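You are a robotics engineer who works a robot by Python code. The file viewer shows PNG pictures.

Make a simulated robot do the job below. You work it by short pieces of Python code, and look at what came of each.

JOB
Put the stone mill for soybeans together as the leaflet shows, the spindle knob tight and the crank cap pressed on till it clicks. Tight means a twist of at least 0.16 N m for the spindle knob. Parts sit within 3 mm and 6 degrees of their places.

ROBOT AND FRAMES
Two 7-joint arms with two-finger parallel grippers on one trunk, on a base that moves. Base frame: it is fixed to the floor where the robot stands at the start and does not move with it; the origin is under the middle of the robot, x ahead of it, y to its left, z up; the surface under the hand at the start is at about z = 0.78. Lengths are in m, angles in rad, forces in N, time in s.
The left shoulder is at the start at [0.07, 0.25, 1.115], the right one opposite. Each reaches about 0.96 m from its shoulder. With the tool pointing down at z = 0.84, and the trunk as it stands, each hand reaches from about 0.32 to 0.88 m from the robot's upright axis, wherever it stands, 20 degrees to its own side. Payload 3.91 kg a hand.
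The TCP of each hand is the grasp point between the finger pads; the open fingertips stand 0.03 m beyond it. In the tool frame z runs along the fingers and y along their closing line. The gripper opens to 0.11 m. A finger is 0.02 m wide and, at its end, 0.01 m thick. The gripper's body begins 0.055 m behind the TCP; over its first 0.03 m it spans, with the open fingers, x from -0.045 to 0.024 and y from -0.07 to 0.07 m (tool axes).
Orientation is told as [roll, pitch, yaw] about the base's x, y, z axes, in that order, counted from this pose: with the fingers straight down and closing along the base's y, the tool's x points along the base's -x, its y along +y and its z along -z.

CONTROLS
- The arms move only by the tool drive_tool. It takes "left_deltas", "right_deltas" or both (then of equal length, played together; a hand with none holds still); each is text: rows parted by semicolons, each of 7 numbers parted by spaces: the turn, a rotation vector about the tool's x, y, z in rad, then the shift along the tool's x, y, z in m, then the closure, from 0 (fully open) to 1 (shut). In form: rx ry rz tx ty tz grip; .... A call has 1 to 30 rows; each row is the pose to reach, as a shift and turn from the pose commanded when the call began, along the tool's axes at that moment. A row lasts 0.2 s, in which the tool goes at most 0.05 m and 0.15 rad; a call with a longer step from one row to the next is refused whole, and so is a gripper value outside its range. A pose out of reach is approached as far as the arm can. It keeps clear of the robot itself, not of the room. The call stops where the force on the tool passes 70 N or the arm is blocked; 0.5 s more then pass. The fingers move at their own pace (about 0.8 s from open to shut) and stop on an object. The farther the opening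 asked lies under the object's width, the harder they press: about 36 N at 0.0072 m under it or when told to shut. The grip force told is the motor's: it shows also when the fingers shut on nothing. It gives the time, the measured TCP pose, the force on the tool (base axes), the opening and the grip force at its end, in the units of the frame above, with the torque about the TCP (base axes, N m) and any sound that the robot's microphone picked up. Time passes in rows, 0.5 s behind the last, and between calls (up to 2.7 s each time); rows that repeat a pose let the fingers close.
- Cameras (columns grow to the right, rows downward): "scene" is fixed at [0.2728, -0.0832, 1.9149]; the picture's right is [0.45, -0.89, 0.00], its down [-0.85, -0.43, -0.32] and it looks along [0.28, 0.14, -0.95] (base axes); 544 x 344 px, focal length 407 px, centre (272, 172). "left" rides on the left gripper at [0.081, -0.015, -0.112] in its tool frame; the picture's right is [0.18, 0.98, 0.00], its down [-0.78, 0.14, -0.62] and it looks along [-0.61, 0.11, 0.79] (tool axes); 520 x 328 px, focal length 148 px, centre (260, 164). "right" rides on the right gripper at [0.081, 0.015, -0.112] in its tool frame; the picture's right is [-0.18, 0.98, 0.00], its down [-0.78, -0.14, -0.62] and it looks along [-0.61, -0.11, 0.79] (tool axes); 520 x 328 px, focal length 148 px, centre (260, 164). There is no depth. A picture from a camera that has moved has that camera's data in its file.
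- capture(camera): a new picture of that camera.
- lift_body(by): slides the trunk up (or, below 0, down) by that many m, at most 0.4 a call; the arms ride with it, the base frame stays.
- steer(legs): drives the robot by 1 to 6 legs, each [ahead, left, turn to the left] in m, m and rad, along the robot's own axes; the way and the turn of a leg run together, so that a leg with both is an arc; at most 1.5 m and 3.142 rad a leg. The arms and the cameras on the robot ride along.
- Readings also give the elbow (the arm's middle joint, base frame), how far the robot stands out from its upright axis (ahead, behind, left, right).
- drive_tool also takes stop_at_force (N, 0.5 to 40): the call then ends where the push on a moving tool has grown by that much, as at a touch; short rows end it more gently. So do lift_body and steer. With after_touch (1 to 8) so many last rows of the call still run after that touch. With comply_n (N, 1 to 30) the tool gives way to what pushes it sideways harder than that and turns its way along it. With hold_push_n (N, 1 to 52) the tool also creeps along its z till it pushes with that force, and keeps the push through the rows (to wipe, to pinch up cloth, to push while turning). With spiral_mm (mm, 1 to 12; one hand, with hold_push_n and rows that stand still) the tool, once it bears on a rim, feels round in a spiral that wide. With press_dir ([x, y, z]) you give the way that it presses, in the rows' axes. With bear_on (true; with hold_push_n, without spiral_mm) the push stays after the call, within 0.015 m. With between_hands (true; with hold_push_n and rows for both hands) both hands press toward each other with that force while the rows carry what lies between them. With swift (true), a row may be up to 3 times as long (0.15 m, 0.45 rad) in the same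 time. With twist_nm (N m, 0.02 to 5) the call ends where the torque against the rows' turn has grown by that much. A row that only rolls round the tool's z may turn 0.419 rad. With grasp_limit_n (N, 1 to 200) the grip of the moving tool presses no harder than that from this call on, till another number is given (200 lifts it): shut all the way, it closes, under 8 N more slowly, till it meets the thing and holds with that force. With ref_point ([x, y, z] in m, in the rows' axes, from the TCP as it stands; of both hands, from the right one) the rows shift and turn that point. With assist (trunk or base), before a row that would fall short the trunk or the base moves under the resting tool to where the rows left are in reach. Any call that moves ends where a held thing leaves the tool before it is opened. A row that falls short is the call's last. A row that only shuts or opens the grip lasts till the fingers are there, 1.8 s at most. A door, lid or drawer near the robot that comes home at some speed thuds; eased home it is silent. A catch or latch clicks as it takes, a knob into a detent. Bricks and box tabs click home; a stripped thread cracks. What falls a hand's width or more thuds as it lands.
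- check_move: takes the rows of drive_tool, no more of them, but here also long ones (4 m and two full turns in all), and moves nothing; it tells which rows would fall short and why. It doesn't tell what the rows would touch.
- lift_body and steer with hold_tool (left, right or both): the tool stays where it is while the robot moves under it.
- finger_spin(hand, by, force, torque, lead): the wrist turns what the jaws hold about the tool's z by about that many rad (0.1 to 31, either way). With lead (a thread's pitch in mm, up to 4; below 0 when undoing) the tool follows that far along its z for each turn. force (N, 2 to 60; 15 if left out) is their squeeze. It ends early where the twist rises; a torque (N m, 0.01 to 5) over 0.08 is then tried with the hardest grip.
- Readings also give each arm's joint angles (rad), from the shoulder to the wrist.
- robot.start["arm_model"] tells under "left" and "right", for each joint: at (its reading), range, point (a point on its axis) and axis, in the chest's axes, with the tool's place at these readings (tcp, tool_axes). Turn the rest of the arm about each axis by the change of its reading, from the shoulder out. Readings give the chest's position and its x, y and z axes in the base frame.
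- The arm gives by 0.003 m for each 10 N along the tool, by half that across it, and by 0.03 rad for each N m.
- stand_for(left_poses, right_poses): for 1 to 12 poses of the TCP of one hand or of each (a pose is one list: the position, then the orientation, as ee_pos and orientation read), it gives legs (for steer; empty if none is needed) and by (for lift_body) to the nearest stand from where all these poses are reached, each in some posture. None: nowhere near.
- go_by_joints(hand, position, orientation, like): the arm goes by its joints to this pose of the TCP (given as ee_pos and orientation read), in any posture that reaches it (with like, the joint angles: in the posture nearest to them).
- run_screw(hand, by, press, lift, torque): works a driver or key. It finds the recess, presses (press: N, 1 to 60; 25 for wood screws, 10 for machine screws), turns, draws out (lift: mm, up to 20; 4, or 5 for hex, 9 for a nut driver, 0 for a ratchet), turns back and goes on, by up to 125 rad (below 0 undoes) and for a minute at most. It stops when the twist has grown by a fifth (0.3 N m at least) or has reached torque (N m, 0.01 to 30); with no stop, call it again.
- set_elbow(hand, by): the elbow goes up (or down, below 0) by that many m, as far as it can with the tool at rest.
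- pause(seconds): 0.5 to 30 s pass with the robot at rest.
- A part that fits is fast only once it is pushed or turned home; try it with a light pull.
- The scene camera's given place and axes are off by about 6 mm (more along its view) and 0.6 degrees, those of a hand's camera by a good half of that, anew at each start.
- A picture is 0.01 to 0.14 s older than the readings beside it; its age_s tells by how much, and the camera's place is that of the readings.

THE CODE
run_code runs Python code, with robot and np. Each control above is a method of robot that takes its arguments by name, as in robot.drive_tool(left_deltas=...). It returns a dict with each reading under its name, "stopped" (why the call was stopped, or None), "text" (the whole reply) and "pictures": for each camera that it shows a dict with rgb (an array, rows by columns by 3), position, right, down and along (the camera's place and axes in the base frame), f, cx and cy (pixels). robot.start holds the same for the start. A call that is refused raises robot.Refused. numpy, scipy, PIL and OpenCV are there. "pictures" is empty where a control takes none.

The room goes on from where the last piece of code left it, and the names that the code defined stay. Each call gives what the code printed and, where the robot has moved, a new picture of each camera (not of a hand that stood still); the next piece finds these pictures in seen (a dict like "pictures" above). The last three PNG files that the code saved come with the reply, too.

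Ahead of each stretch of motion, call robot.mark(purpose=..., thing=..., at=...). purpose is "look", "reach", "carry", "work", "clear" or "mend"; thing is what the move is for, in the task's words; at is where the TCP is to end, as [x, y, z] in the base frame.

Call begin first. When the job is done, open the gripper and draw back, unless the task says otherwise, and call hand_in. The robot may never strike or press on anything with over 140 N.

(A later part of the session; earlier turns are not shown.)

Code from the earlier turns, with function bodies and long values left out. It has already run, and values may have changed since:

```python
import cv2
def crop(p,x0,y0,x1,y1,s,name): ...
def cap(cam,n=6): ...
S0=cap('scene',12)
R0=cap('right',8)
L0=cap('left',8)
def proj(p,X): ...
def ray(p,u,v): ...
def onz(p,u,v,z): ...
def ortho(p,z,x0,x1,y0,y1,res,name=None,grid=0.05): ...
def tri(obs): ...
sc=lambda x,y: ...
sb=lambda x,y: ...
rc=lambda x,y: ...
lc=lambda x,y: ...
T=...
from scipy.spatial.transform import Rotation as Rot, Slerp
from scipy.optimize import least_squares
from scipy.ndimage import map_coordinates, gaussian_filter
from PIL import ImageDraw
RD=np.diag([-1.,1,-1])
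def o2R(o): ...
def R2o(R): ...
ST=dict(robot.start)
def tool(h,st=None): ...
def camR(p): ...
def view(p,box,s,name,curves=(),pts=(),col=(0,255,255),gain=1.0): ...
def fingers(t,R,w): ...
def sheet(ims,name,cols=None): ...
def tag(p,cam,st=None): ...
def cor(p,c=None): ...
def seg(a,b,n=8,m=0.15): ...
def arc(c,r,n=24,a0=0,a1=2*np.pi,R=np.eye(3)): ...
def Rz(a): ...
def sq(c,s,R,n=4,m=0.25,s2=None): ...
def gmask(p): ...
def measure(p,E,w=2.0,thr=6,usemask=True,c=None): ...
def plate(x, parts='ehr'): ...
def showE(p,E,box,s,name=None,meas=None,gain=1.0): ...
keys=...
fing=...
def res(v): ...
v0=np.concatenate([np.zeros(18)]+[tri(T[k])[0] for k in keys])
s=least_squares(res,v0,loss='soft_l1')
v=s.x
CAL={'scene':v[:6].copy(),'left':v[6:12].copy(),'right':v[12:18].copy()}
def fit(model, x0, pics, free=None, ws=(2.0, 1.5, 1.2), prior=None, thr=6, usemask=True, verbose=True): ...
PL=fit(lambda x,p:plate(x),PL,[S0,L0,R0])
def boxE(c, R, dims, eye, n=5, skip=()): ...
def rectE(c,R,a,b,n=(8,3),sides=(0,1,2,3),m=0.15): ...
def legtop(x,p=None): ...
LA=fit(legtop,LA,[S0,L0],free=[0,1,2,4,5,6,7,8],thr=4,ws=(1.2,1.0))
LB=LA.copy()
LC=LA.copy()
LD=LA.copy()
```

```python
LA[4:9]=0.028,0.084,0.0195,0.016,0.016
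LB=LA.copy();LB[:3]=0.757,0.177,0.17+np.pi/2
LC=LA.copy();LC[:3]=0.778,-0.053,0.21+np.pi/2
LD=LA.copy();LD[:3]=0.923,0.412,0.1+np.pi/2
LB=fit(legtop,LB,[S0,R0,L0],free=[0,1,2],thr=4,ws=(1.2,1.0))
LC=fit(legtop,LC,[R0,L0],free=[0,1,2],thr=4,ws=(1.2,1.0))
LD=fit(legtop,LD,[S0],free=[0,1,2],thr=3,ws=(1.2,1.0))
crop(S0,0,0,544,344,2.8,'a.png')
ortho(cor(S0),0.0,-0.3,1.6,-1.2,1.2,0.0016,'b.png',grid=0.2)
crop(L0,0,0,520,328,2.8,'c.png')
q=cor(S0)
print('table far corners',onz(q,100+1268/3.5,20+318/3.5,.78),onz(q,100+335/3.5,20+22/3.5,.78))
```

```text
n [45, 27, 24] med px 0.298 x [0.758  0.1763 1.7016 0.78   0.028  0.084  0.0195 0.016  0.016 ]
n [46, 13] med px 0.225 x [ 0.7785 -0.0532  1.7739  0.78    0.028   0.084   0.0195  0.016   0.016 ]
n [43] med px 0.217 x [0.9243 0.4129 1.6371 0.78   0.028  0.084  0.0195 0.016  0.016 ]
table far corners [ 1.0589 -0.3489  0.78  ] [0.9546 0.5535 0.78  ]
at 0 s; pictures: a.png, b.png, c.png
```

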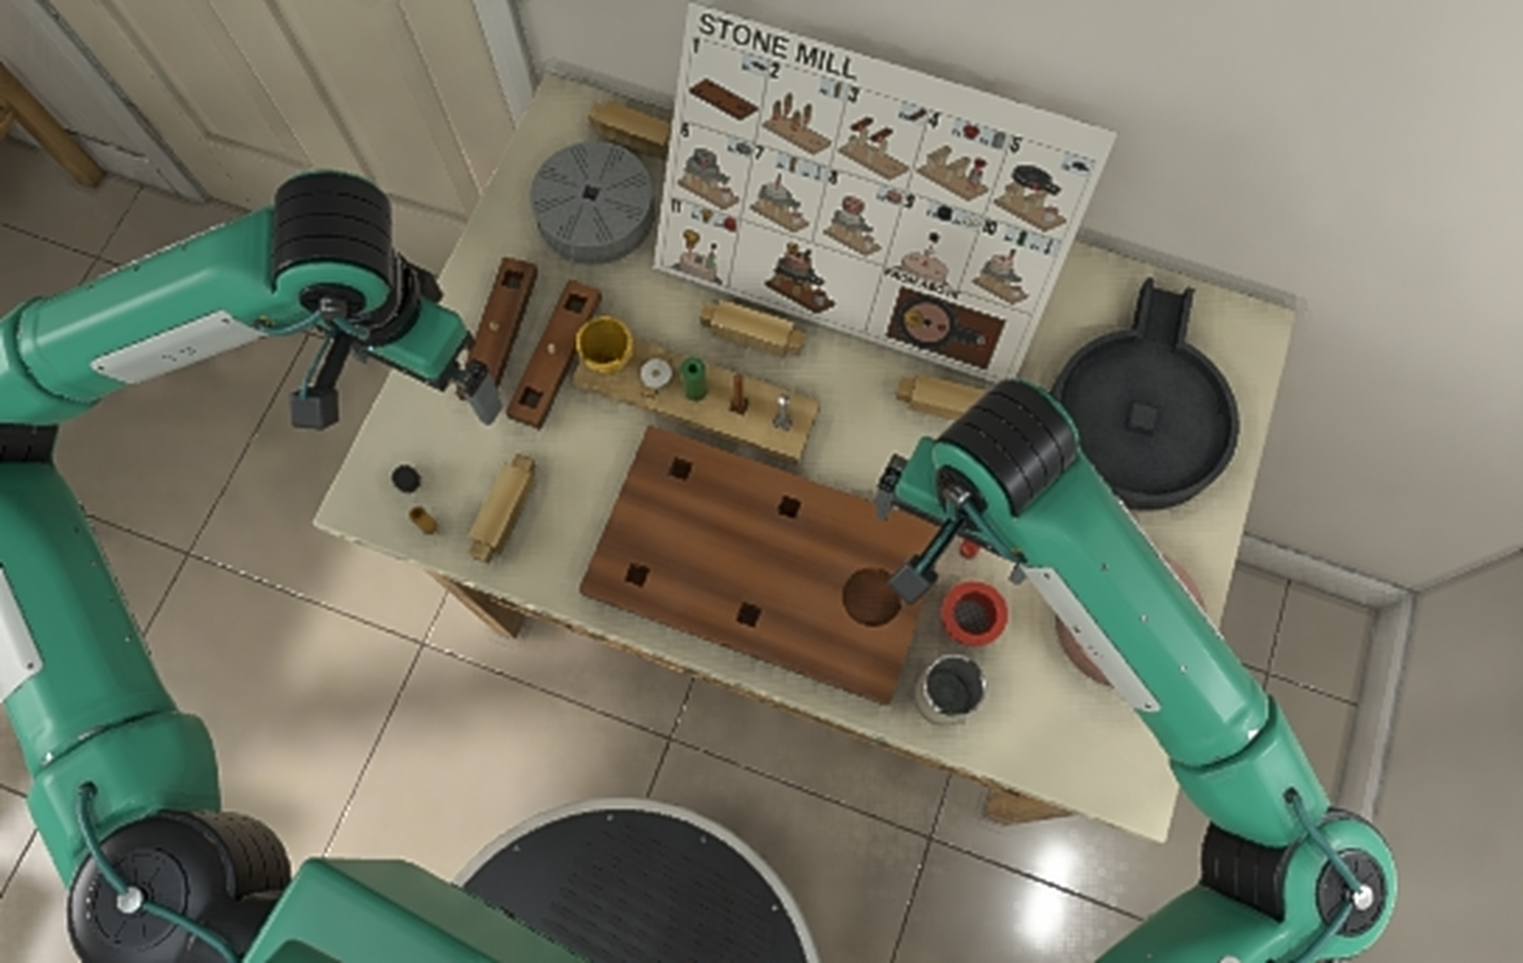

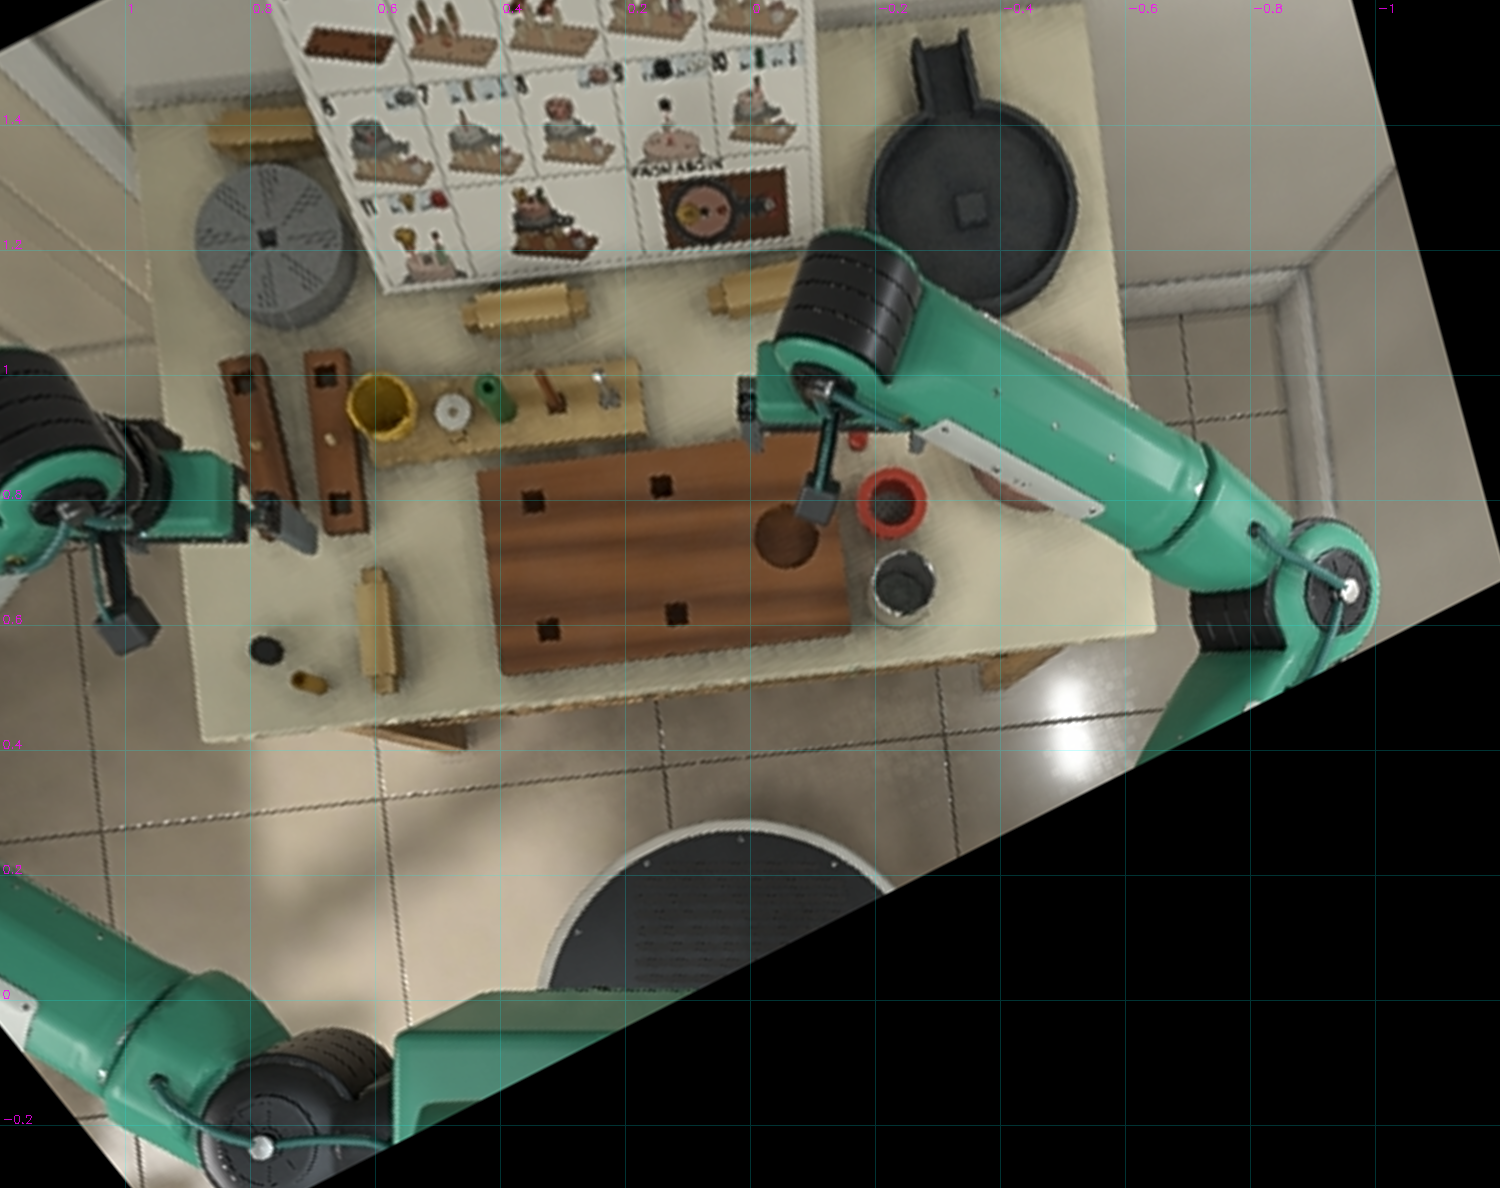

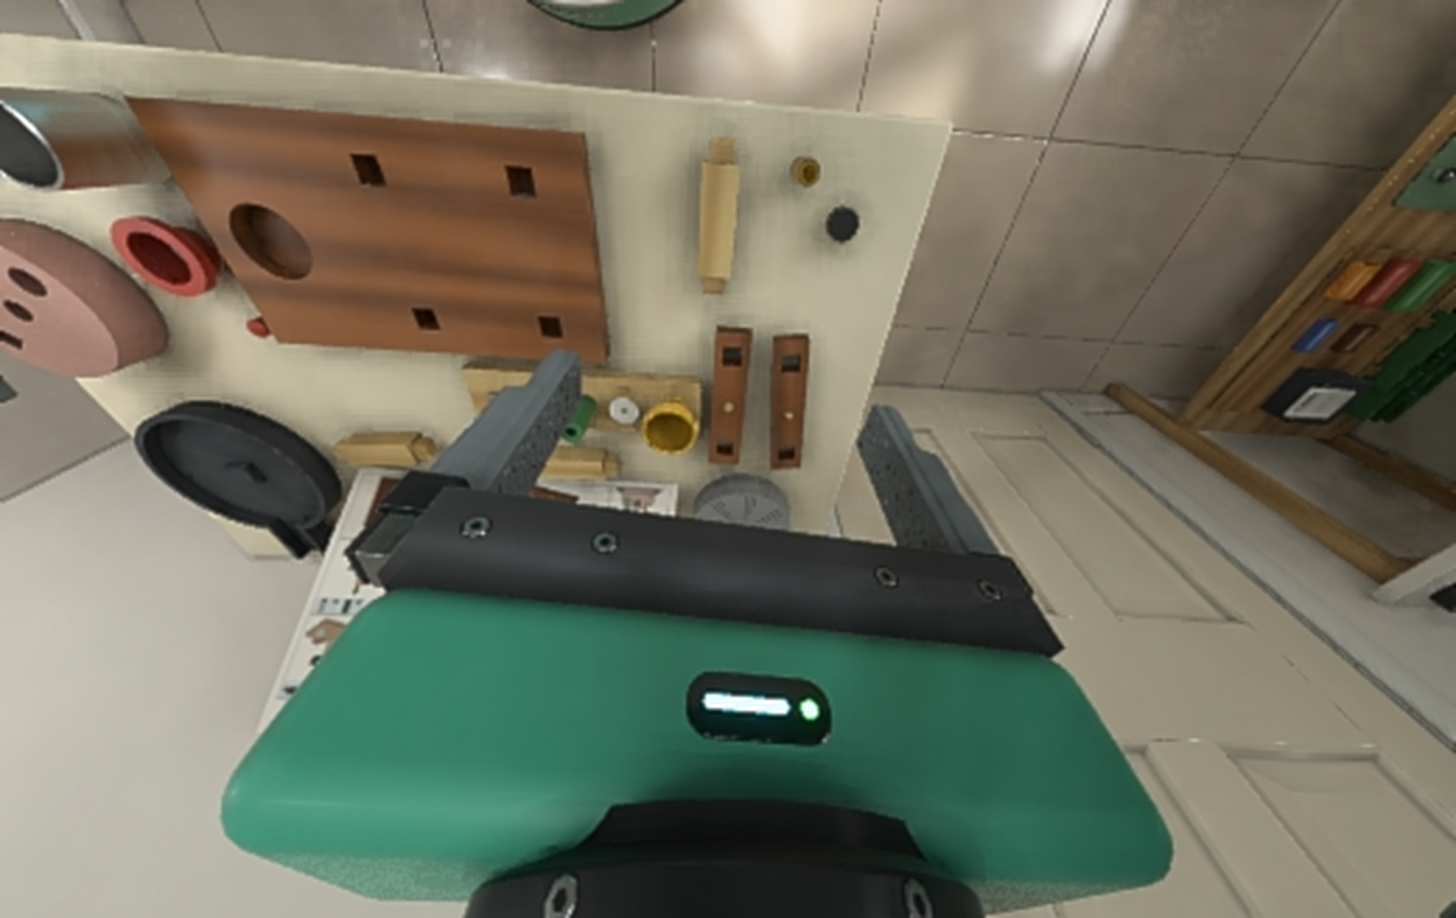

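```python
def ontool(p,u,v,xt):
    q=cor(p);t,R=p['tools'][p['cam']]; o=R.T@(q['position']-t); d=R.T@ray(q,u,v); return o+d*(xt-o[0])/d[0]
for xt in (0.024,0.018):
  for n,(u,v) in dict(gl=(222,805),gr=(1172,850),gl0=(385,592),gr0=(1060,660),bl=(455,487),br=(1022,558),carr=(345,550),s1=(476,527),s2=(604,542),s3=(886,577),s4=(989,589),fl=(465,915),fr=(985,915)).items(): print(n,ontool(L0,u/2.8,v/2.8,xt),end='; ')
  print()
AM=robot.start['arm_model']
def chest(st): return np.array(st['chest position']),np.array(st['chest axes']).T
def fk(h,q,ch):
    m=AM[h]; c,C=ch; R=np.eye(3); t=np.zeros(3); Ps=[];As=[];Rs=[]
    for i in range(7):
        p=np.array(m['point'][i]);a=np.array(m['axis'][i]);a=a/np.linalg.norm(a)
        Ps.append(c+C@(R@p+t));As.append(C@R@a)
        Ri=cv2.Rodrigues(a*(q[i]-m['at'][i]))[0]; t=R@(p-Ri@p)+t; R=R@Ri; Rs.append((C@R,c+C@t))
    return c+C@(R@np.array(m['tcp'])+t),C@R@np.array(m['tool_axes']).T,np.array(Ps),np.array(As)
LIM=np.array(AM['left']['range'])
def rv(R): return Rot.from_matrix(R).as_rotvec()
def ik(h,t,R,q0,ch,it=60,bias=0.1):
    q=np.array(q0,float); mid=LIM.mean(1); half=(LIM[:,1]-LIM[:,0])/2
    for k in range(it):
        p,Rt,Ps,As=fk(h,q,ch); e=np.concatenate([t-p,0.3*rv(R@Rt.T)])
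        J=np.vstack([np.cross(As,p-Ps).T,0.3*As.T])
        u=(q-mid)/half; Wd=np.where(np.abs(u)>0.97,0.05,1.0)
        Jp=(Wd[:,None]*J.T)@np.linalg.inv(J@(Wd[:,None]*J.T)+1e-4*np.eye(6))
        dq=Jp@e+(np.eye(7)-Jp@J)@(-bias*u**7)*(k<it*0.7)
        m=np.abs(dq).max(); dq*=min(1,0.3/m); q=np.clip(q+dq,LIM[:,0]+.01,LIM[:,1]-.01)
        if np.linalg.norm(e)<2e-4 and m<2e-3: break
    return q,np.linalg.norm(e)
for h in('left','right'):
    p,Rt,Ps,As=fk(h,ST[h+'_joint angles'],chest(ST)); print(p,R2o(Rt),Ps[3],Ps[5])
print(robot.stand_for(left_poses=[[0.924,0.413,0.81,-0.6,0,np.pi/2+0.1],[0.458,0.314,0.81,0,0.5,0.1]])['text'])
print(robot.check_move(left_deltas='0 0 0 0 0 0.2 0')['text'])
```

```text
gl [ 0.024  -0.0515 -0.0977]; gr [ 0.024   0.0483 -0.0977]; gl0 [ 0.024  -0.0512 -0.0755]; gr0 [ 0.024   0.0493 -0.0751]; bl [ 0.024  -0.0525 -0.055 ]; br [ 0.024   0.0557 -0.0538]; carr [ 0.024  -0.0599 -0.0698]; s1 [ 0.024  -0.0455 -0.063 ]; s2 [ 0.024  -0.0256 -0.0628]; s3 [ 0.024   0.0235 -0.0628]; s4 [ 0.024   0.0436 -0.0627]; fl [ 0.024  -0.0276 -0.104 ]; fr [ 0.024   0.0212 -0.1033]; 
gl [ 0.018  -0.0554 -0.0966]; gr [ 0.018   0.0552 -0.0966]; gl0 [ 0.018  -0.0551 -0.072 ]; gr0 [ 0.018   0.0564 -0.0716]; bl [ 0.018  -0.0566 -0.0493]; br [ 0.018   0.0634 -0.0479]; carr [ 0.018  -0.0647 -0.0657]; s1 [ 0.018  -0.0487 -0.0581]; s2 [ 0.018  -0.0268 -0.0579]; s3 [ 0.018   0.0277 -0.058 ]; s4 [ 0.018   0.0499 -0.0578]; fl [ 0.018  -0.0289 -0.1036]; fr [ 0.018   0.0251 -0.1028]; 
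[0.4727 0.3272 1.1019] [ 0.0006 -0.0028 -0.0005] [0.2744 0.5951 1.1295] [0.4723 0.3271 1.2919]
[ 0.5637 -0.1098  1.0456] [-0.0004 -0.0019 -0.0014] [ 0.4309 -0.4214  1.0854] [ 0.5633 -0.1097  1.2356]
legs: [[0.15, 0.075, 0.0]]
by: 0.0
every row is in reach
at 0 s; pictures: scene
```

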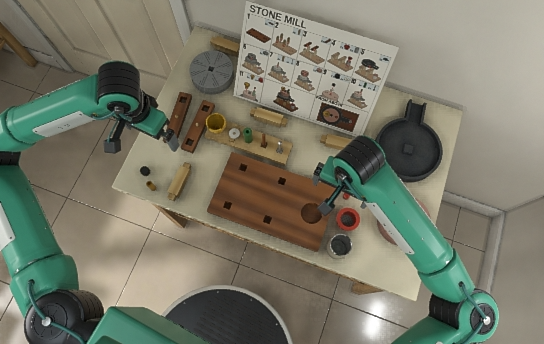

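```python
def cylE(c,r,z0,z1,p,n=28,rin=None,bottom=True,sides=True):
    eye=cor(p)['position'] if 'eye' not in p else p['eye']; d=eye[:2]-np.asarray(c[:2]); a=np.arctan2(d[1],d[0]); D=np.linalg.norm(d)
    E=[arc([c[0],c[1],z1],r,n)]
    if rin: E.append(arc([c[0],c[1],z1],rin,n))
    b=np.arccos(min(1,r/max(D,1e-6)))
    if bottom: E.append(arc([c[0],c[1],z0],r,n//2,a-b*.9-1e-3,a+b*.9+1e-3))
    if sides:
        for s_ in(1,-1):
            e=np.array([c[0]+r*np.cos(a+s_*b),c[1]+r*np.sin(a+s_*b)]); E.append(seg([*e,z0],[*e,z1],4,.2))
    return np.concatenate(E)
def bedM(x,p): return np.concatenate([cylE(x[:2],x[3],0.78,x[2],p),sq([x[0],x[1],x[2]],x[5],Rz(x[4]),3,.3)])
BED=fit(bedM,[0.8163,0.4091,0.82,0.066,0.1,0.014],[S0,R0,L0],thr=4)
def runM(x,p):
    R=Rz(x[4]);c=np.array([x[0],x[1],x[2]])
    return np.concatenate([cylE(x[:2],x[3],0.78,x[2],p),arc(c,x[5],12),arc(c+R@[-x[6],0,0],x[7],12),sq(c+R@[x[8],0,0],x[9],R,2,.35)])
RUN=fit(runM,[0.647,-0.312,0.82,0.066,-0.77,0.009,0.045,0.012,0.045,0.014],[R0,L0],thr=4,ws=(3,2,1.2))
def basM(x,p):
    R=Rz(x[5]);c=np.array([x[0],x[1],x[2]])
    return np.concatenate([arc(c,x[3],36,x[5]+.4,x[5]+2*np.pi-.4),arc(c,x[4],36,x[5]+.4,x[5]+2*np.pi-.4),cylE(x[:2],x[3],0.78,x[2],p)[28:42],sq([x[0],x[1],x[6]],x[7],R,3,.25)])
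BAS=fit(basM,[0.8546,-0.2418,0.808,0.097,0.089,0.1,0.80,0.025],[S0,L0,R0],thr=2)
cupM=lambda x,p:cylE(x[:2],x[3],0.78,x[2],p)
CUP=fit(cupM,[0.4905,-0.1745,0.853,0.029],[S0,R0,L0],thr=4)
strM=lambda x,p:np.concatenate([arc(x[:3],x[3]),arc(x[:3],x[4])])
STR=fit(strM,[0.5749,-0.1668,0.809,0.031,0.02],[S0,R0,L0])
def railM(x,p):
    R=Rz(x[3]);c=np.array(x[:3])
    return np.concatenate([rectE(c,R,x[4],x[5],(14,4),m=.1),sq(c+R@[0.06,0,0],x[6],R,3),sq(c-R@[0.06,0,0],x[6],R,3)])
RL1=fit(railM,[0.6365,0.3575,0.796,0.11,0.165,0.036,0.02],[S0,L0,R0],thr=4)
RL2=fit(railM,[0.632,0.428,0.796,0.2,0.165,0.036,0.02],[S0,L0],thr=4)
def around(p,X,half):
    u=proj(cor(p),X); return (u[0]-half,u[1]-half,u[0]+half,u[1]+half)
def tile(p,E,half=None,size=480,gain=1.0):
    uv=proj(cor(p),E[:,0]); c=(uv.min(0)+uv.max(0))/2; half=half or int((uv.max(0)-uv.min(0)).max()/2+6)
    c=np.round(c); return showE(p,E,(c[0]-half,c[1]-half,c[0]+half,c[1]+half),size/(2*half),gain=gain)
sheet([tile(S0,bedM(BED,S0)),tile(R0,bedM(BED,R0)),tile(R0,runM(RUN,R0)),tile(L0,runM(RUN,L0)),tile(S0,basM(BAS,S0),gain=1.8),tile(L0,basM(BAS,L0),gain=1.8)],'a.png',3)
sheet([tile(S0,cupM(CUP,S0)),tile(R0,cupM(CUP,R0)),tile(L0,strM(STR,L0)),tile(S0,railM(RL1,S0)),tile(L0,railM(RL1,L0)),tile(L0,railM(RL2,L0))],'b.png',3)
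```

```text
n [60, 52, 24] med px 0.173 x [0.815  0.4078 0.8178 0.068  0.1182 0.0159]
n [65, 53] med px 0.148 x [ 0.6461 -0.3095  0.8216  0.0689 -0.7557  0.0089  0.0429  0.0116  0.0475  0.0169]
n [77, 66, 35] med px 0.212 x [ 0.8553 -0.2423  0.8059  0.0987  0.0986  0.282   0.7982  0.0246]
n [48, 41, 24] med px 0.487 x [ 0.4904 -0.1753  0.8523  0.0268]
n [48, 48, 48] med px 0.203 x [ 0.5769 -0.1676  0.8084  0.0325  0.0215]
n [57, 54, 50] med px 0.159 x [0.6372 0.3574 0.7955 0.1156 0.1711 0.038  0.0201]
n [52, 57] med px 0.177 x [0.6328 0.4274 0.7948 0.23   0.1696 0.0387 0.02  ]
at 0 s; pictures: a.png, b.png
```

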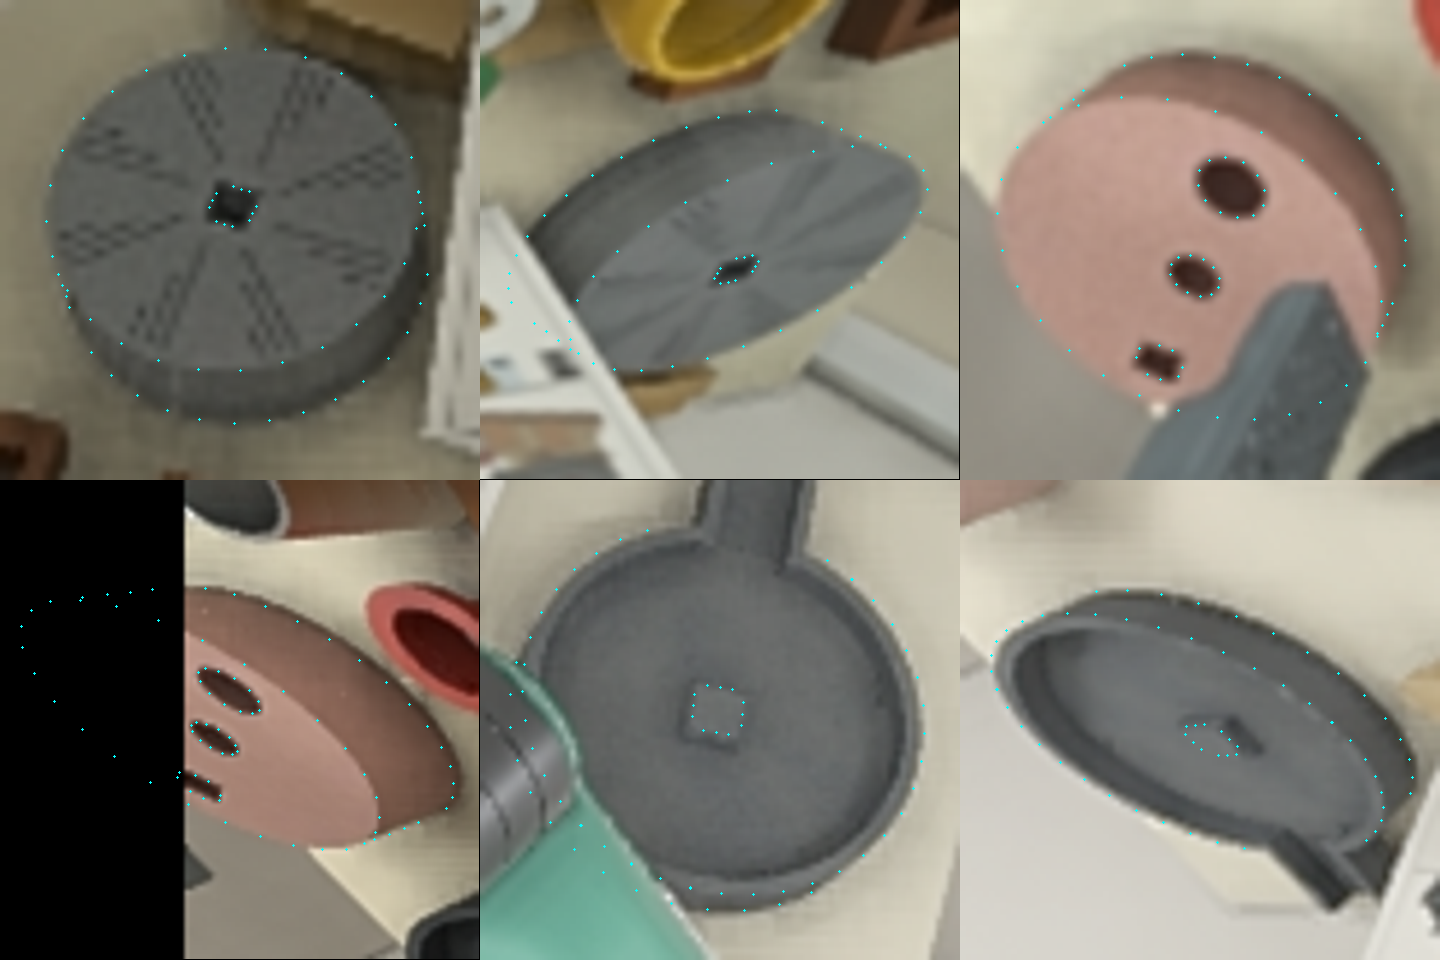

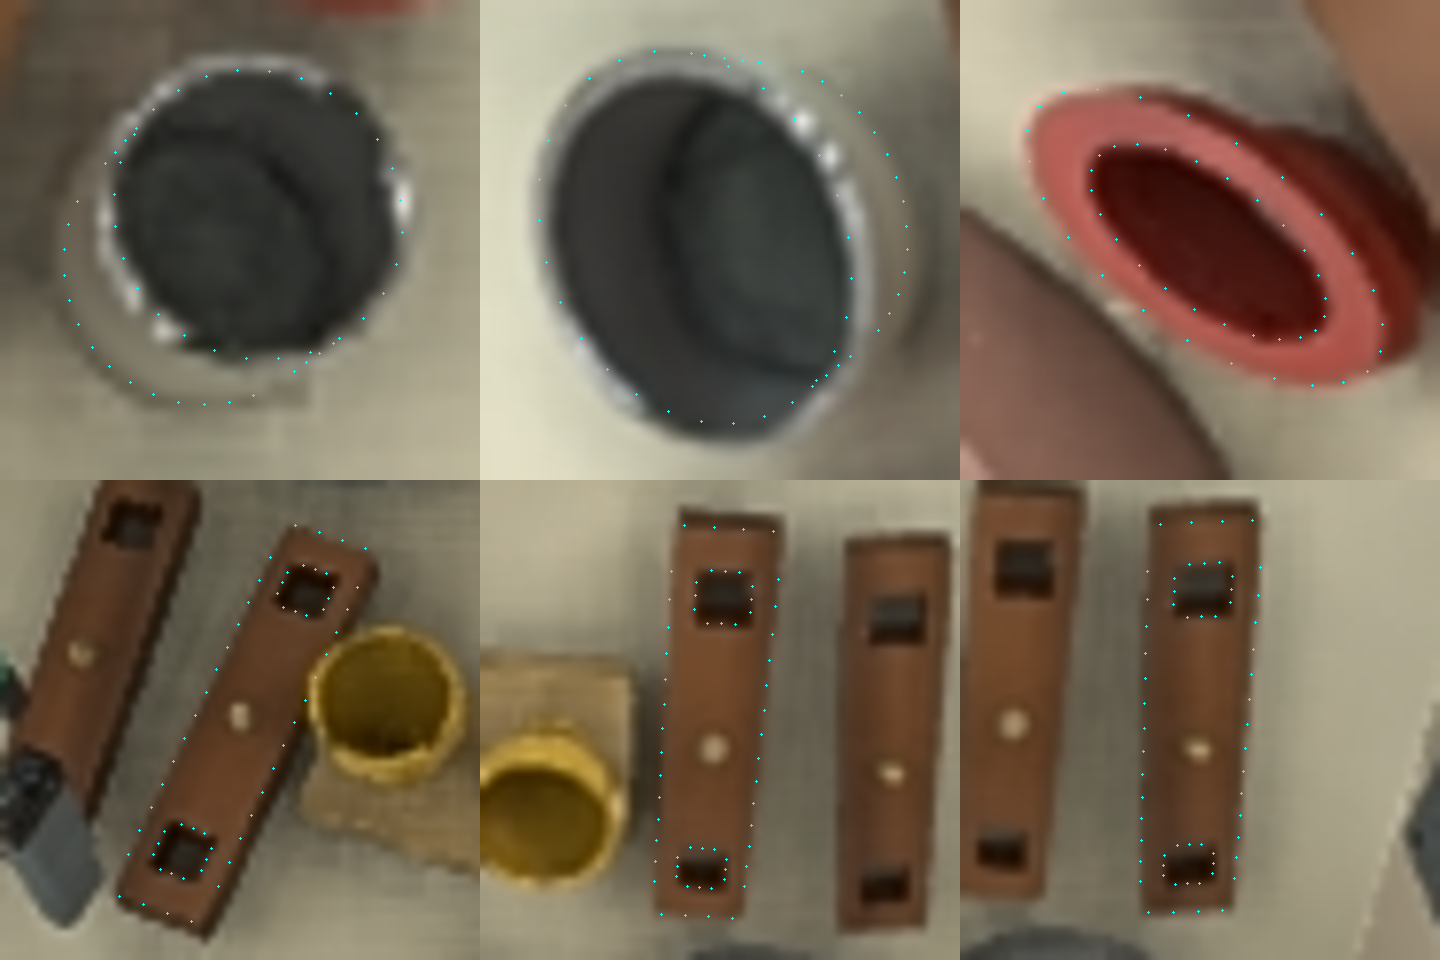

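```python
def sd_box(P,c,R,dims):
    q=np.abs((P-np.asarray(c))@R)-np.asarray(dims)/2
    return np.linalg.norm(np.maximum(q,0),axis=1)+np.minimum(q.max(1),0)
def sd_cyl(P,c,r,z0,z1):
    q=np.stack([np.linalg.norm(P[:,:2]-np.asarray(c[:2]),axis=1)-r,np.abs(P[:,2]-(z0+z1)/2)-(z1-z0)/2],1)
    return np.linalg.norm(np.maximum(q,0),axis=1)+np.minimum(q.max(1),0)
BLf=np.array([0.7804,0.313,0.78]);BRf=np.array([0.8316,-0.105,0.78]);TLf=np.array([0.928,0.3283,1.0424])
e1=(BRf-BLf);Wf=np.linalg.norm(e1);e1/=Wf;e2=TLf-BLf;e2-=e1*(e2@e1);Hf=np.linalg.norm(e2);e2/=Hf;e3=np.cross(e1,e2)
RF=np.stack([e1,e2,e3],1)
OB={'table':('b',[0.709,0.067,0.74],Rz(.115),[0.60,0.91,0.08]),
'wall':('b',np.array([0.993,0.41,1])+Rz(.115)@[0.5,0,0],Rz(.115),[1,6,3]),
'rwall':('b',[0.6,-1.42,1],Rz(.115),[3,1,3]),
'leaf':('b',BLf+e1*Wf/2+e2*Hf/2-e3*0.005,RF,[Wf,Hf,0.01]),
'plate':('b',np.array([*PL[:2],0.7915])+Rz(PL[3])@[0,-0.055,0],Rz(PL[3]),[0.19,0.33,0.023]),
'rack':('b',[0.665,0.195,0.789],Rz(.115),[0.07,0.26,0.018]),
'hopper':('c',[0.654,0.297],0.032,0.8,0.842),'washer':('c',[0.66,0.242],0.017,0.79,0.806),'green':('c',[0.666,0.198],0.012,0.79,0.852),
'crank':('c',[0.671,0.147],0.007,0.79,0.872),'spindle':('c',[0.6755,0.097],0.006,0.79,0.862),
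'bed':('c',BED[:2],0.068,0.78,0.818),'runner':('c',RUN[:2],0.068,0.78,0.822),'basin':('c',BAS[:2],0.098,0.78,0.806),
'cup':('c',CUP[:2],0.029,0.78,0.853),'strainer':('c',STR[:2],0.0325,0.78,0.809),'cap':('c',[0.642,-0.136],0.009,0.78,0.795),
'bush':('c',[0.411,0.376],0.009,0.78,0.825),'knob':('c',[0.443,0.421],0.015,0.78,0.797),
'rail1':('b',[*RL1[:2],0.79],Rz(RL1[3]),[0.17,0.038,0.02]),'rail2':('b',[*RL2[:2],0.79],Rz(RL2[3]),[0.17,0.038,0.02])}
for n,L in zip('ABCD',(LA,LB,LC,LD)): OB['leg'+n]=('b',[L[0],L[1],0.794],Rz(L[2]),[0.116,0.028,0.028])
def boxpts(x0,x1,y0,y1,z0,z1,d=0.012):
    g=[np.linspace(a,b,max(2,int(np.ceil((b-a)/d))+1)) for a,b in((x0,x1),(y0,y1),(z0,z1))]
    P=np.stack(np.meshgrid(*g,indexing='ij'),-1).reshape(-1,3)
    on=(P[:,0]==x0)|(P[:,0]==x1)|(P[:,1]==y0)|(P[:,1]==y1)|(P[:,2]==z0)|(P[:,2]==z1); return P[on]
def gpts(h,w):
    F=[];sy=-0.015 if h=='left' else 0.015
    for sg in(1,-1):
        F+= [boxpts(-.01,.01,w/2,w/2+.01,0.005,.03,.008)*[1,sg,1],boxpts(-.01,.01,w/2,w/2+.016,-.055,0.005,.01)*[1,sg,1]]
    B=[boxpts(-.045,.024,-max(.057,w/2+.016),max(.057,w/2+.016),-.075,-.055),boxpts(-.045,.024,-.057,.057,-.102,-.075),boxpts(-.04,.04,-.04,.04,-.15,-.102,.02),boxpts(.066,.112,sy-.022,sy+.022,-.145,-.098),boxpts(.03,.08,sy-.012,sy+.012,-.15,-.125)]
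    return np.concatenate(F),np.concatenate(B)
def sdf(P,skip=()):
    best=(9,'')
    for k,o in OB.items():
        if k in skip: continue
        d=(sd_box(P,*o[1:]) if o[0]=='b' else sd_cyl(P,*o[1:])).min()
        if d<best[0]: best=(round(float(d),4),k)
    return best
def clear(h,t,R,w,q=None,ch=None,skip=()):
    F,B=gpts(h,w); out={'fing':sdf(F@R.T+t,skip),'body':sdf(B@R.T+t,skip)}
    if q is not None:
        _,_,Ps,As=fk(h,q,ch); s=np.linspace(0,1,12)[:,None]
        d,k=sdf(np.concatenate([Ps[5]+(Ps[3]-Ps[5])*s,Ps[3]+(Ps[1]-Ps[3])*s,Ps[5]+As[5]*(s-.5)*0.04]),skip); out['arm']=(round(d-0.052,4),k)
    return out
def nrm(v): v=np.asarray(v,float); return v/np.linalg.norm(v)
def frame(z,x):
    z=nrm(z);x=np.asarray(x,float);x=nrm(x-z*(x@z)); return np.stack([x,np.cross(z,x),z],1)
def hdir(a): return np.array([np.cos(a),np.sin(a),0.])
UP=np.array([0,0,1.])
def pickR(bottom_az,al,cam=1):
    b=hdir(bottom_az); return frame(b*np.sin(al)-UP*np.cos(al),cam*b)
def putR(az,al,cam=1):
    f=hdir(az); return frame(f*np.cos(al)-UP*np.sin(al),-cam*UP)
def hole(a,b,x=None):
    x=PL if x is None else x
    return np.array(x[:3])+Rz(x[3])@[a*0.06,b*0.06,0]
def track(h,poses,q0,ch):
    qs=[];es=[];q=np.array(q0)
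    for t,R in poses:
        q,e=ik(h,t,R,q,ch,it=25);qs.append(q);es.append(e)
    return np.array(qs),np.array(es)
def lin(a,b,n=12):
    r=rv(a[1].T@b[1]); return [(a[0]+(b[0]-a[0])*s,a[1]@Rot.from_rotvec(r*s).as_matrix()) for s in np.linspace(0,1,n+1)[1:]]
ch0=chest(ST); ch1=(ch0[0]+[0.16,0.06,0],ch0[1])
def trial(h,L,baz,al,hl,az,ch,cam=1,name='',w=0.05,start=None,q0=None,Rmod=None):
    Rp=pickR(baz,al,cam)
    if Rmod is not None: Rp=Rmod@Rp
    tp=np.array([L[0],L[1],0.794])-hdir(baz)*0.012-Rp[:,2]*0.018
    Ru=putR(az,al,cam); tu=hole(*hl)+UP*(0.042+0.012)-Ru[:,2]*0.018
    s=start or (tool(h)[0]+ch[0]-ch0[0],tool(h)[1])
    P1=lin(s,(tp+UP*.08,Rp))+lin((tp+UP*.08,Rp),(tp,Rp),3);P2=lin((tp,Rp),(tp+UP*.12,Rp),3)+lin((tp+UP*.12,Rp),(tu+UP*.06,Ru),16)+lin((tu+UP*.06,Ru),(tu,Ru),2)
    q1,e1=track(h,P1,ST[h+'_joint angles'] if q0 is None else q0,ch);q2,e2=track(h,P2,q1[-1],ch)
    print(name,h,'al',round(np.degrees(al)),'cam',cam,'err',round(e1.max(),3),round(e2.max(),3),'rot',round(np.linalg.norm(rv(s[1].T@Rp)),2),round(np.linalg.norm(rv(Rp.T@Ru)),2))
    print('   pick',np.round(q1[-1],2),clear(h,tp,Rp,w,q1[-1],ch,skip=(name,)));print('   put ',np.round(q2[-1],2),clear(h,tu,Ru,w,q2[-1],ch,skip=(name,)))
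    return q2[-1],(tu,Ru)
y=PL[3]
for al in np.radians([30,45]):
    trial('left',LA,LA[2]+np.pi,al,(-1,1),y,ch0,name='legA')
    trial('left',LA,LA[2]+np.pi,al,(1,1),y,ch0,name='legA')
    trial('left',LA,LA[2]+np.pi,al,(-1,1),y-np.pi/2,ch0,name='legA')
for al in np.radians([20,35]):
    trial('right',LC,LC[2]+np.pi,al,(-1,-1),y+np.pi/2,ch1,name='legC')
    trial('right',LB,LB[2]+np.pi,al,(1,-1),y+np.pi/2,ch1,name='legB')
    trial('left',LD,LD[2]+np.pi,al,(1,1),y-np.pi/2,ch1,name='legD')
    trial('left',LD,LD[2]+np.pi,al,(1,1),y,ch1,name='legD')
```

```text
legA left al 30 cam 1 err 0.0 0.031 rot 0.53 1.57
   pick [ 1.5   0.95 -1.85  1.74 -1.26  1.58 -2.29] {'fing': (-0.0014, 'table'), 'body': (0.0362, 'rail1'), 'arm': (0.0823, 'hopper')}
   put  [ 1.84  0.3  -2.47  2.49 -2.77  1.75 -0.57] {'fing': (0.0394, 'plate'), 'body': (0.0805, 'plate'), 'arm': (0.1596, 'plate')}
legA left al 30 cam 1 err 0.0 0.0 rot 0.53 1.57
   pick [ 1.5   0.95 -1.85  1.74 -1.26  1.58 -2.29] {'fing': (-0.0014, 'table'), 'body': (0.0362, 'rail1'), 'arm': (0.0823, 'hopper')}
   put  [ 1.89  0.45 -2.44  2.22 -2.8   1.41 -0.79] {'fing': (0.0394, 'plate'), 'body': (0.0151, 'plate'), 'arm': (0.0972, 'plate')}
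legA left al 30 cam 1 err 0.0 0.277 rot 0.53 2.09
   pick [ 1.5   0.95 -1.85  1.74 -1.26  1.58 -2.29] {'fing': (-0.0014, 'table'), 'body': (0.0362, 'rail1'), 'arm': (0.0823, 'hopper')}
   put  [ 0.2   0.74 -0.27  2.16 -1.57  1.23 -2.99] {'fing': (0.0394, 'plate'), 'body': (0.0272, 'bush'), 'arm': (0.0614, 'bush')}
legA left al 45 cam 1 err 0.0 0.011 rot 0.79 1.57
   pick [ 1.5   0.85 -1.93  1.55 -1.05  1.73 -2.39] {'fing': (-0.0016, 'table'), 'body': (0.014, 'rail1'), 'arm': (0.0413, 'hopper')}
   put  [ 1.68  0.61 -2.11  2.48 -2.6   1.61 -1.  ] {'fing': (0.0385, 'plate'), 'body': (0.0948, 'plate'), 'arm': (0.1742, 'plate')}
legA left al 45 cam 1 err 0.0 0.0 rot 0.79 1.57
   pick [ 1.5   0.85 -1.93  1.55 -1.05  1.73 -2.39] {'fing': (-0.0016, 'table'), 'body': (0.014, 'rail1'), 'arm': (0.0413, 'hopper')}
   put  [ 1.6   0.72 -1.94  2.18 -2.56  1.39 -1.32] {'fing': (0.0385, 'plate'), 'body': (0.0572, 'plate'), 'arm': (0.1355, 'plate')}
legA left al 45 cam 1 err 0.0 0.203 rot 0.79 2.09
   pick [ 1.5   0.85 -1.93  1.55 -1.05  1.73 -2.39] {'fing': (-0.0016, 'table'), 'body': (0.014, 'rail1'), 'arm': (0.0413, 'hopper')}
   put  [ 0.81  1.08 -1.02  2.21 -1.57  0.95 -2.99] {'fing': (0.0385, 'plate'), 'body': (0.0654, 'bush'), 'arm': (0.1252, 'bush')}
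legC right al 20 cam 1 err 0.206 0.212 rot 1.8 1.57
   pick [ 1.73  0.24 -2.14  1.53 -1.57  1.35 -2.99] {'fing': (-0.0007, 'table'), 'body': (0.0297, 'leaf'), 'arm': (0.0877, 'leaf')}
   put  [ 1.58  0.87 -2.27  2.37 -2.59 -0.13 -2.69] {'fing': (0.0405, 'plate'), 'body': (-0.0115, 'plate'), 'arm': (0.015, 'cup')}
legB right al 20 cam 1 err 0.173 0.301 rot 1.73 1.57
   pick [ 1.54 -0.25 -1.91  1.03 -1.57  1.58 -2.99] {'fing': (-0.0007, 'table'), 'body': (0.0179, 'leaf'), 'arm': (0.0757, 'leaf')}
   put  [ 0.33  0.5  -0.54  2.08 -1.57  1.19 -2.99] {'fing': (0.0405, 'plate'), 'body': (-0.0115, 'plate'), 'arm': (-0.0114, 'cup')}
legD left al 20 cam 1 err 0.0 0.29 rot 1.67 3.1
   pick [ 1.43  0.64 -1.68  0.81 -1.16  1.29 -1.43] {'fing': (-0.0007, 'table'), 'body': (0.0063, 'wall'), 'arm': (0.0081, 'wall')}
   put  [ 0.06  0.68 -0.29  2.25 -1.57  1.07 -2.99] {'fing': (0.0385, 'green'), 'body': (-0.0005, 'rail1'), 'arm': (0.012, 'table')}
legD left al 20 cam 1 err 0.0 0.027 rot 1.67 2.06
   pick [ 1.43  0.64 -1.68  0.81 -1.16  1.29 -1.43] {'fing': (-0.0007, 'table'), 'body': (0.0063, 'wall'), 'arm': (0.0081, 'wall')}
   put  [ 1.85 -0.17 -2.55  2.47 -2.53  1.97 -0.14] {'fing': (0.0405, 'plate'), 'body': (-0.0077, 'plate'), 'arm': (0.0774, 'plate')}
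legC right al 35 cam 1 err 0.189 0.197 rot 1.85 1.57
   pick [ 1.76  0.07 -2.26  1.46 -1.57  1.48 -2.99] {'fing': (-0.0016, 'table'), 'body': (0.021, 'leaf'), 'arm': (0.057, 'spindle')}
   put  [ 1.8   0.74 -2.37  2.44 -2.48  0.09 -2.62] {'fing': (0.039, 'plate'), 'body': (-0.001, 'cup'), 'arm': (0.0633, 'cup')}
legB right al 35 cam 1 err 0.193 0.222 rot 1.78 1.57
   pick [ 1.52 -0.39 -2.04  0.83 -1.58  1.75 -2.99] {'fing': (-0.0016, 'table'), 'body': (0.0085, 'leaf'), 'arm': (0.0605, 'leaf')}
   put  [ 0.88  0.77 -1.16  2.14 -1.57  0.88 -2.99] {'fing': (0.039, 'plate'), 'body': (0.0288, 'plate'), 'arm': (0.0734, 'cup')}
legD left al 35 cam 1 err 0.0 0.163 rot 1.72 3.1
   pick [ 1.38  0.65 -1.64  0.68 -0.89  1.32 -1.63] {'fing': (-0.0016, 'table'), 'body': (0.0052, 'wall'), 'arm': (0.0091, 'wall')}
   put  [ 2.    0.88 -2.56  2.29 -2.79 -0.09 -2.23] {'fing': (0.0387, 'green'), 'body': (0.0245, 'legA'), 'arm': (0.099, 'hopper')}
legD left al 35 cam 1 err 0.0 0.035 rot 1.72 2.06
   pick [ 1.38  0.65 -1.64  0.68 -0.89  1.32 -1.63] {'fing': (-0.0016, 'table'), 'body': (0.0052, 'wall'), 'arm': (0.0091, 'wall')}
   put  [ 1.89  0.07 -2.4   2.5  -2.51  1.73 -0.4 ] {'fing': (0.039, 'plate'), 'body': (0.0291, 'plate'), 'arm': (0.1154, 'plate')}
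at 0 s; pictures: none, as the robot has not moved
```

```python
def toS(R,near=0):
    z=R[:,2]; ax=np.cross(-UP,z); s=np.linalg.norm(ax); sw=ax/s*np.arctan2(s,-z[2]) if s>1e-9 else np.zeros(3)
    M=Rot.from_rotvec(sw).as_matrix().T@R@RD; yw=np.arctan2(M[1,0],M[0,0]); yw+=2*np.pi*np.round((near-yw)/(2*np.pi))
    return np.array([sw[0],sw[1],yw])
def frS(s): return Rot.from_rotvec([s[0],s[1],0]).as_matrix()@Rz(s[2])@RD
MID={'left':2.15,'right':-1.9}
def linS(h,a,b,n=12):
    A=toS(a[1],MID[h]);B=toS(b[1],MID[h]); return [(a[0]+(b[0]-a[0])*s,frS(A+(B-A)*s)) for s in np.linspace(0,1,n+1)[1:]]
def marg(q): return round(float(np.minimum(q-LIM[:,0],LIM[:,1]-q).min()),2)
def trial(h,name,baz,al,hl,az,ch,cam,w=0.05,pr=True):
    L=dict(legA=LA,legB=LB,legC=LC,legD=LD)[name]
    Rp=pickR(baz,al,cam); tp=np.array([L[0],L[1],0.797])-hdir(baz)*0.012-Rp[:,2]*0.018
    Ru=putR(az,al,cam); tu=hole(*hl)+UP*(0.042+0.012)-Ru[:,2]*0.018
    s=(tool(h)[0]+ch[0]-ch0[0],tool(h)[1])
    P1=linS(h,s,(tp+UP*.08,Rp),6)+linS(h,(tp+UP*.08,Rp),(tp,Rp),1)
    q1,e1=track(h,P1,ST[h+'_joint angles'],ch)
    if e1[-1]>0.002: return
    P2=linS(h,(tp,Rp),(tp+UP*.12,Rp),1)+linS(h,(tp+UP*.12,Rp),(tu+UP*.06,Ru),8)+linS(h,(tu+UP*.06,Ru),(tu,Ru),1)
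    q2,e2=track(h,P2,q1[-1],ch)
    if e2[-1]>0.002: return
    c1=clear(h,tp,Rp,w,q1[-1],ch,skip=(name,));c2=clear(h,tu,Ru,w,q2[-1],ch,skip=(name,))
    print(name,h,'baz %.1f'%baz,'al',round(np.degrees(al)),'cam',cam,hl,'az %.1f'%az,'yaw %.1f %.1f'%(toS(Rp,MID[h])[2],toS(Ru,MID[h])[2]),'e %.3f'%max(e1.max(),e2.max()),'m',marg(q1[-1]),marg(q2[-1]),min(c1['body'],c1['arm']),min(c2['body'],c2['arm']))
import time;t0=time.time()
al=np.radians(35)
for name,L,h,ch,holes in (('legA',LA,'left',ch0,[(-1,1),(1,1)]),('legD',LD,'left',ch1,[(-1,1),(1,1)]),('legB',LB,'right',ch1,[(1,-1)]),('legB',LB,'left',ch1,[(1,1)]),('legC',LC,'right',ch1,[(-1,-1)])):
    for baz in ([L[2]+np.pi] if name=='legD' else [L[2],L[2]+np.pi]):
        for cam in(1,-1):
            for hl in holes:
                for az in (y,y+(np.pi/2 if h=='right' else -np.pi/2)):
                    trial(h,name,baz,al,hl,az,ch,cam)
print(time.time()-t0)
```

```text
legA left baz 0.1 al 35 cam 1 (-1, 1) az 0.1 yaw 3.3 0.1 e 0.053 m 0.07 0.02 (0.0301, 'bush') (0.0854, 'plate')
legA left baz 0.1 al 35 cam 1 (-1, 1) az -1.4 yaw 3.3 4.8 e 0.026 m 0.07 0.35 (0.0301, 'bush') (0.0398, 'bush')
legA left baz 0.1 al 35 cam 1 (1, 1) az 0.1 yaw 3.3 0.1 e 0.026 m 0.07 0.1 (0.0301, 'bush') (0.0291, 'plate')
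legA left baz 0.1 al 35 cam 1 (1, 1) az -1.4 yaw 3.3 4.8 e 0.026 m 0.07 0.72 (0.0301, 'bush') (0.032, 'rail1')
legA left baz 0.1 al 35 cam -1 (-1, 1) az 0.1 yaw 0.1 3.3 e 0.052 m 0.07 0.02 (0.0299, 'bush') (0.0778, 'plate')
legA left baz 0.1 al 35 cam -1 (-1, 1) az -1.4 yaw 0.1 1.7 e 0.026 m 0.07 0.35 (0.0299, 'bush') (0.069, 'plate')
legA left baz 0.1 al 35 cam -1 (1, 1) az 0.1 yaw 0.1 3.3 e 0.026 m 0.07 0.1 (0.0299, 'bush') (0.059, 'plate')
legA left baz 0.1 al 35 cam -1 (1, 1) az -1.4 yaw 0.1 1.7 e 0.026 m 0.07 0.72 (0.0299, 'bush') (0.0258, 'hopper')
legA left baz 3.3 al 35 cam 1 (-1, 1) az 0.1 yaw 0.1 0.1 e 0.027 m 0.37 0.02 (0.0317, 'rail1') (0.0854, 'plate')
legA left baz 3.3 al 35 cam 1 (-1, 1) az -1.4 yaw 0.1 4.8 e 0.000 m 0.37 0.35 (0.0317, 'rail1') (0.0398, 'bush')
legA left baz 3.3 al 35 cam 1 (1, 1) az 0.1 yaw 0.1 0.1 e 0.000 m 0.37 0.1 (0.0317, 'rail1') (0.0291, 'plate')
legA left baz 3.3 al 35 cam 1 (1, 1) az -1.4 yaw 0.1 4.8 e 0.000 m 0.37 0.72 (0.0317, 'rail1') (0.032, 'rail1')
legA left baz 3.3 al 35 cam -1 (-1, 1) az 0.1 yaw 3.3 3.3 e 0.027 m 0.41 0.02 (0.0036, 'hopper') (0.0778, 'plate')
legA left baz 3.3 al 35 cam -1 (-1, 1) az -1.4 yaw 3.3 1.7 e 0.000 m 0.41 0.35 (0.0036, 'hopper') (0.069, 'plate')
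legA left baz 3.3 al 35 cam -1 (1, 1) az 0.1 yaw 3.3 3.3 e 0.000 m 0.41 0.09 (0.0036, 'hopper') (0.059, 'plate')
legA left baz 3.3 al 35 cam -1 (1, 1) az -1.4 yaw 3.3 1.7 e 0.000 m 0.41 0.72 (0.0036, 'hopper') (0.0258, 'hopper')
legD left baz 4.8 al 35 cam 1 (1, 1) az -1.4 yaw 1.6 4.8 e 0.000 m 0.64 0.22 (0.0052, 'wall') (0.0245, 'legA')
legD left baz 4.8 al 35 cam -1 (1, 1) az -1.4 yaw 4.8 1.7 e 0.000 m 0.65 0.22 (0.0061, 'wall') (0.0258, 'hopper')
legB right baz 1.7 al 35 cam 1 (1, -1) az 0.1 yaw -1.4 0.1 e 0.000 m 0.68 0.13 (0.0086, 'leaf') (0.0291, 'plate')
legB right baz 1.7 al 35 cam 1 (1, -1) az 1.7 yaw -1.4 -4.6 e 0.000 m 0.68 0.4 (0.0086, 'leaf') (0.0288, 'plate')
legB right baz 1.7 al 35 cam -1 (1, -1) az 0.1 yaw -4.6 -3.0 e 0.000 m 0.56 0.13 (0.0147, 'leaf') (0.059, 'plate')
legB right baz 1.7 al 35 cam -1 (1, -1) az 1.7 yaw -4.6 -1.4 e 0.000 m 0.56 0.4 (0.0147, 'leaf') (0.059, 'plate')
legB right baz 4.8 al 35 cam 1 (1, -1) az 0.1 yaw -4.6 0.1 e 0.000 m 0.02 0.13 (0.01, 'leaf') (0.0291, 'plate')
legB right baz 4.8 al 35 cam 1 (1, -1) az 1.7 yaw -4.6 -4.6 e 0.000 m 0.02 0.4 (0.01, 'leaf') (0.0288, 'plate')
legB right baz 4.8 al 35 cam -1 (1, -1) az 0.1 yaw -1.4 -3.0 e 0.000 m 0.03 0.13 (0.0105, 'bed') (0.059, 'plate')
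legB right baz 4.8 al 35 cam -1 (1, -1) az 1.7 yaw -1.4 -1.4 e 0.000 m 0.03 0.4 (0.0105, 'bed') (0.059, 'plate')
legB left baz 1.7 al 35 cam 1 (1, 1) az -1.4 yaw 4.8 4.8 e 0.000 m 0.1 0.22 (0.0086, 'leaf') (0.0245, 'legA')
legB left baz 1.7 al 35 cam -1 (1, 1) az -1.4 yaw 1.7 1.7 e 0.000 m 0.34 0.22 (0.0147, 'leaf') (0.0258, 'hopper')
legB left baz 4.8 al 35 cam 1 (1, 1) az -1.4 yaw 1.7 4.8 e 0.000 m 0.79 0.22 (0.01, 'leaf') (0.0245, 'legA')
legB left baz 4.8 al 35 cam -1 (1, 1) az -1.4 yaw 4.8 1.7 e 0.000 m 0.54 0.22 (0.0158, 'leaf') (0.0258, 'hopper')
legC right baz 1.8 al 35 cam 1 (-1, -1) az 1.7 yaw -1.4 -4.6 e 0.001 m 0.87 0.07 (0.0198, 'leaf') (-0.001, 'cup')
legC right baz 1.8 al 35 cam -1 (-1, -1) az 1.7 yaw -4.5 -1.4 e 0.001 m 0.94 0.07 (0.02, 'leaf') (0.059, 'plate')
legC right baz 4.9 al 35 cam 1 (-1, -1) az 1.7 yaw -4.5 -4.6 e 0.001 m 0.32 0.07 (0.0225, 'leaf') (-0.001, 'cup')
legC right baz 4.9 al 35 cam -1 (-1, -1) az 1.7 yaw -1.4 -1.4 e 0.001 m 0.39 0.07 (0.0198, 'legB') (0.059, 'plate')
9.366978883743286
at 0 s; pictures: none, as the robot has not moved
```

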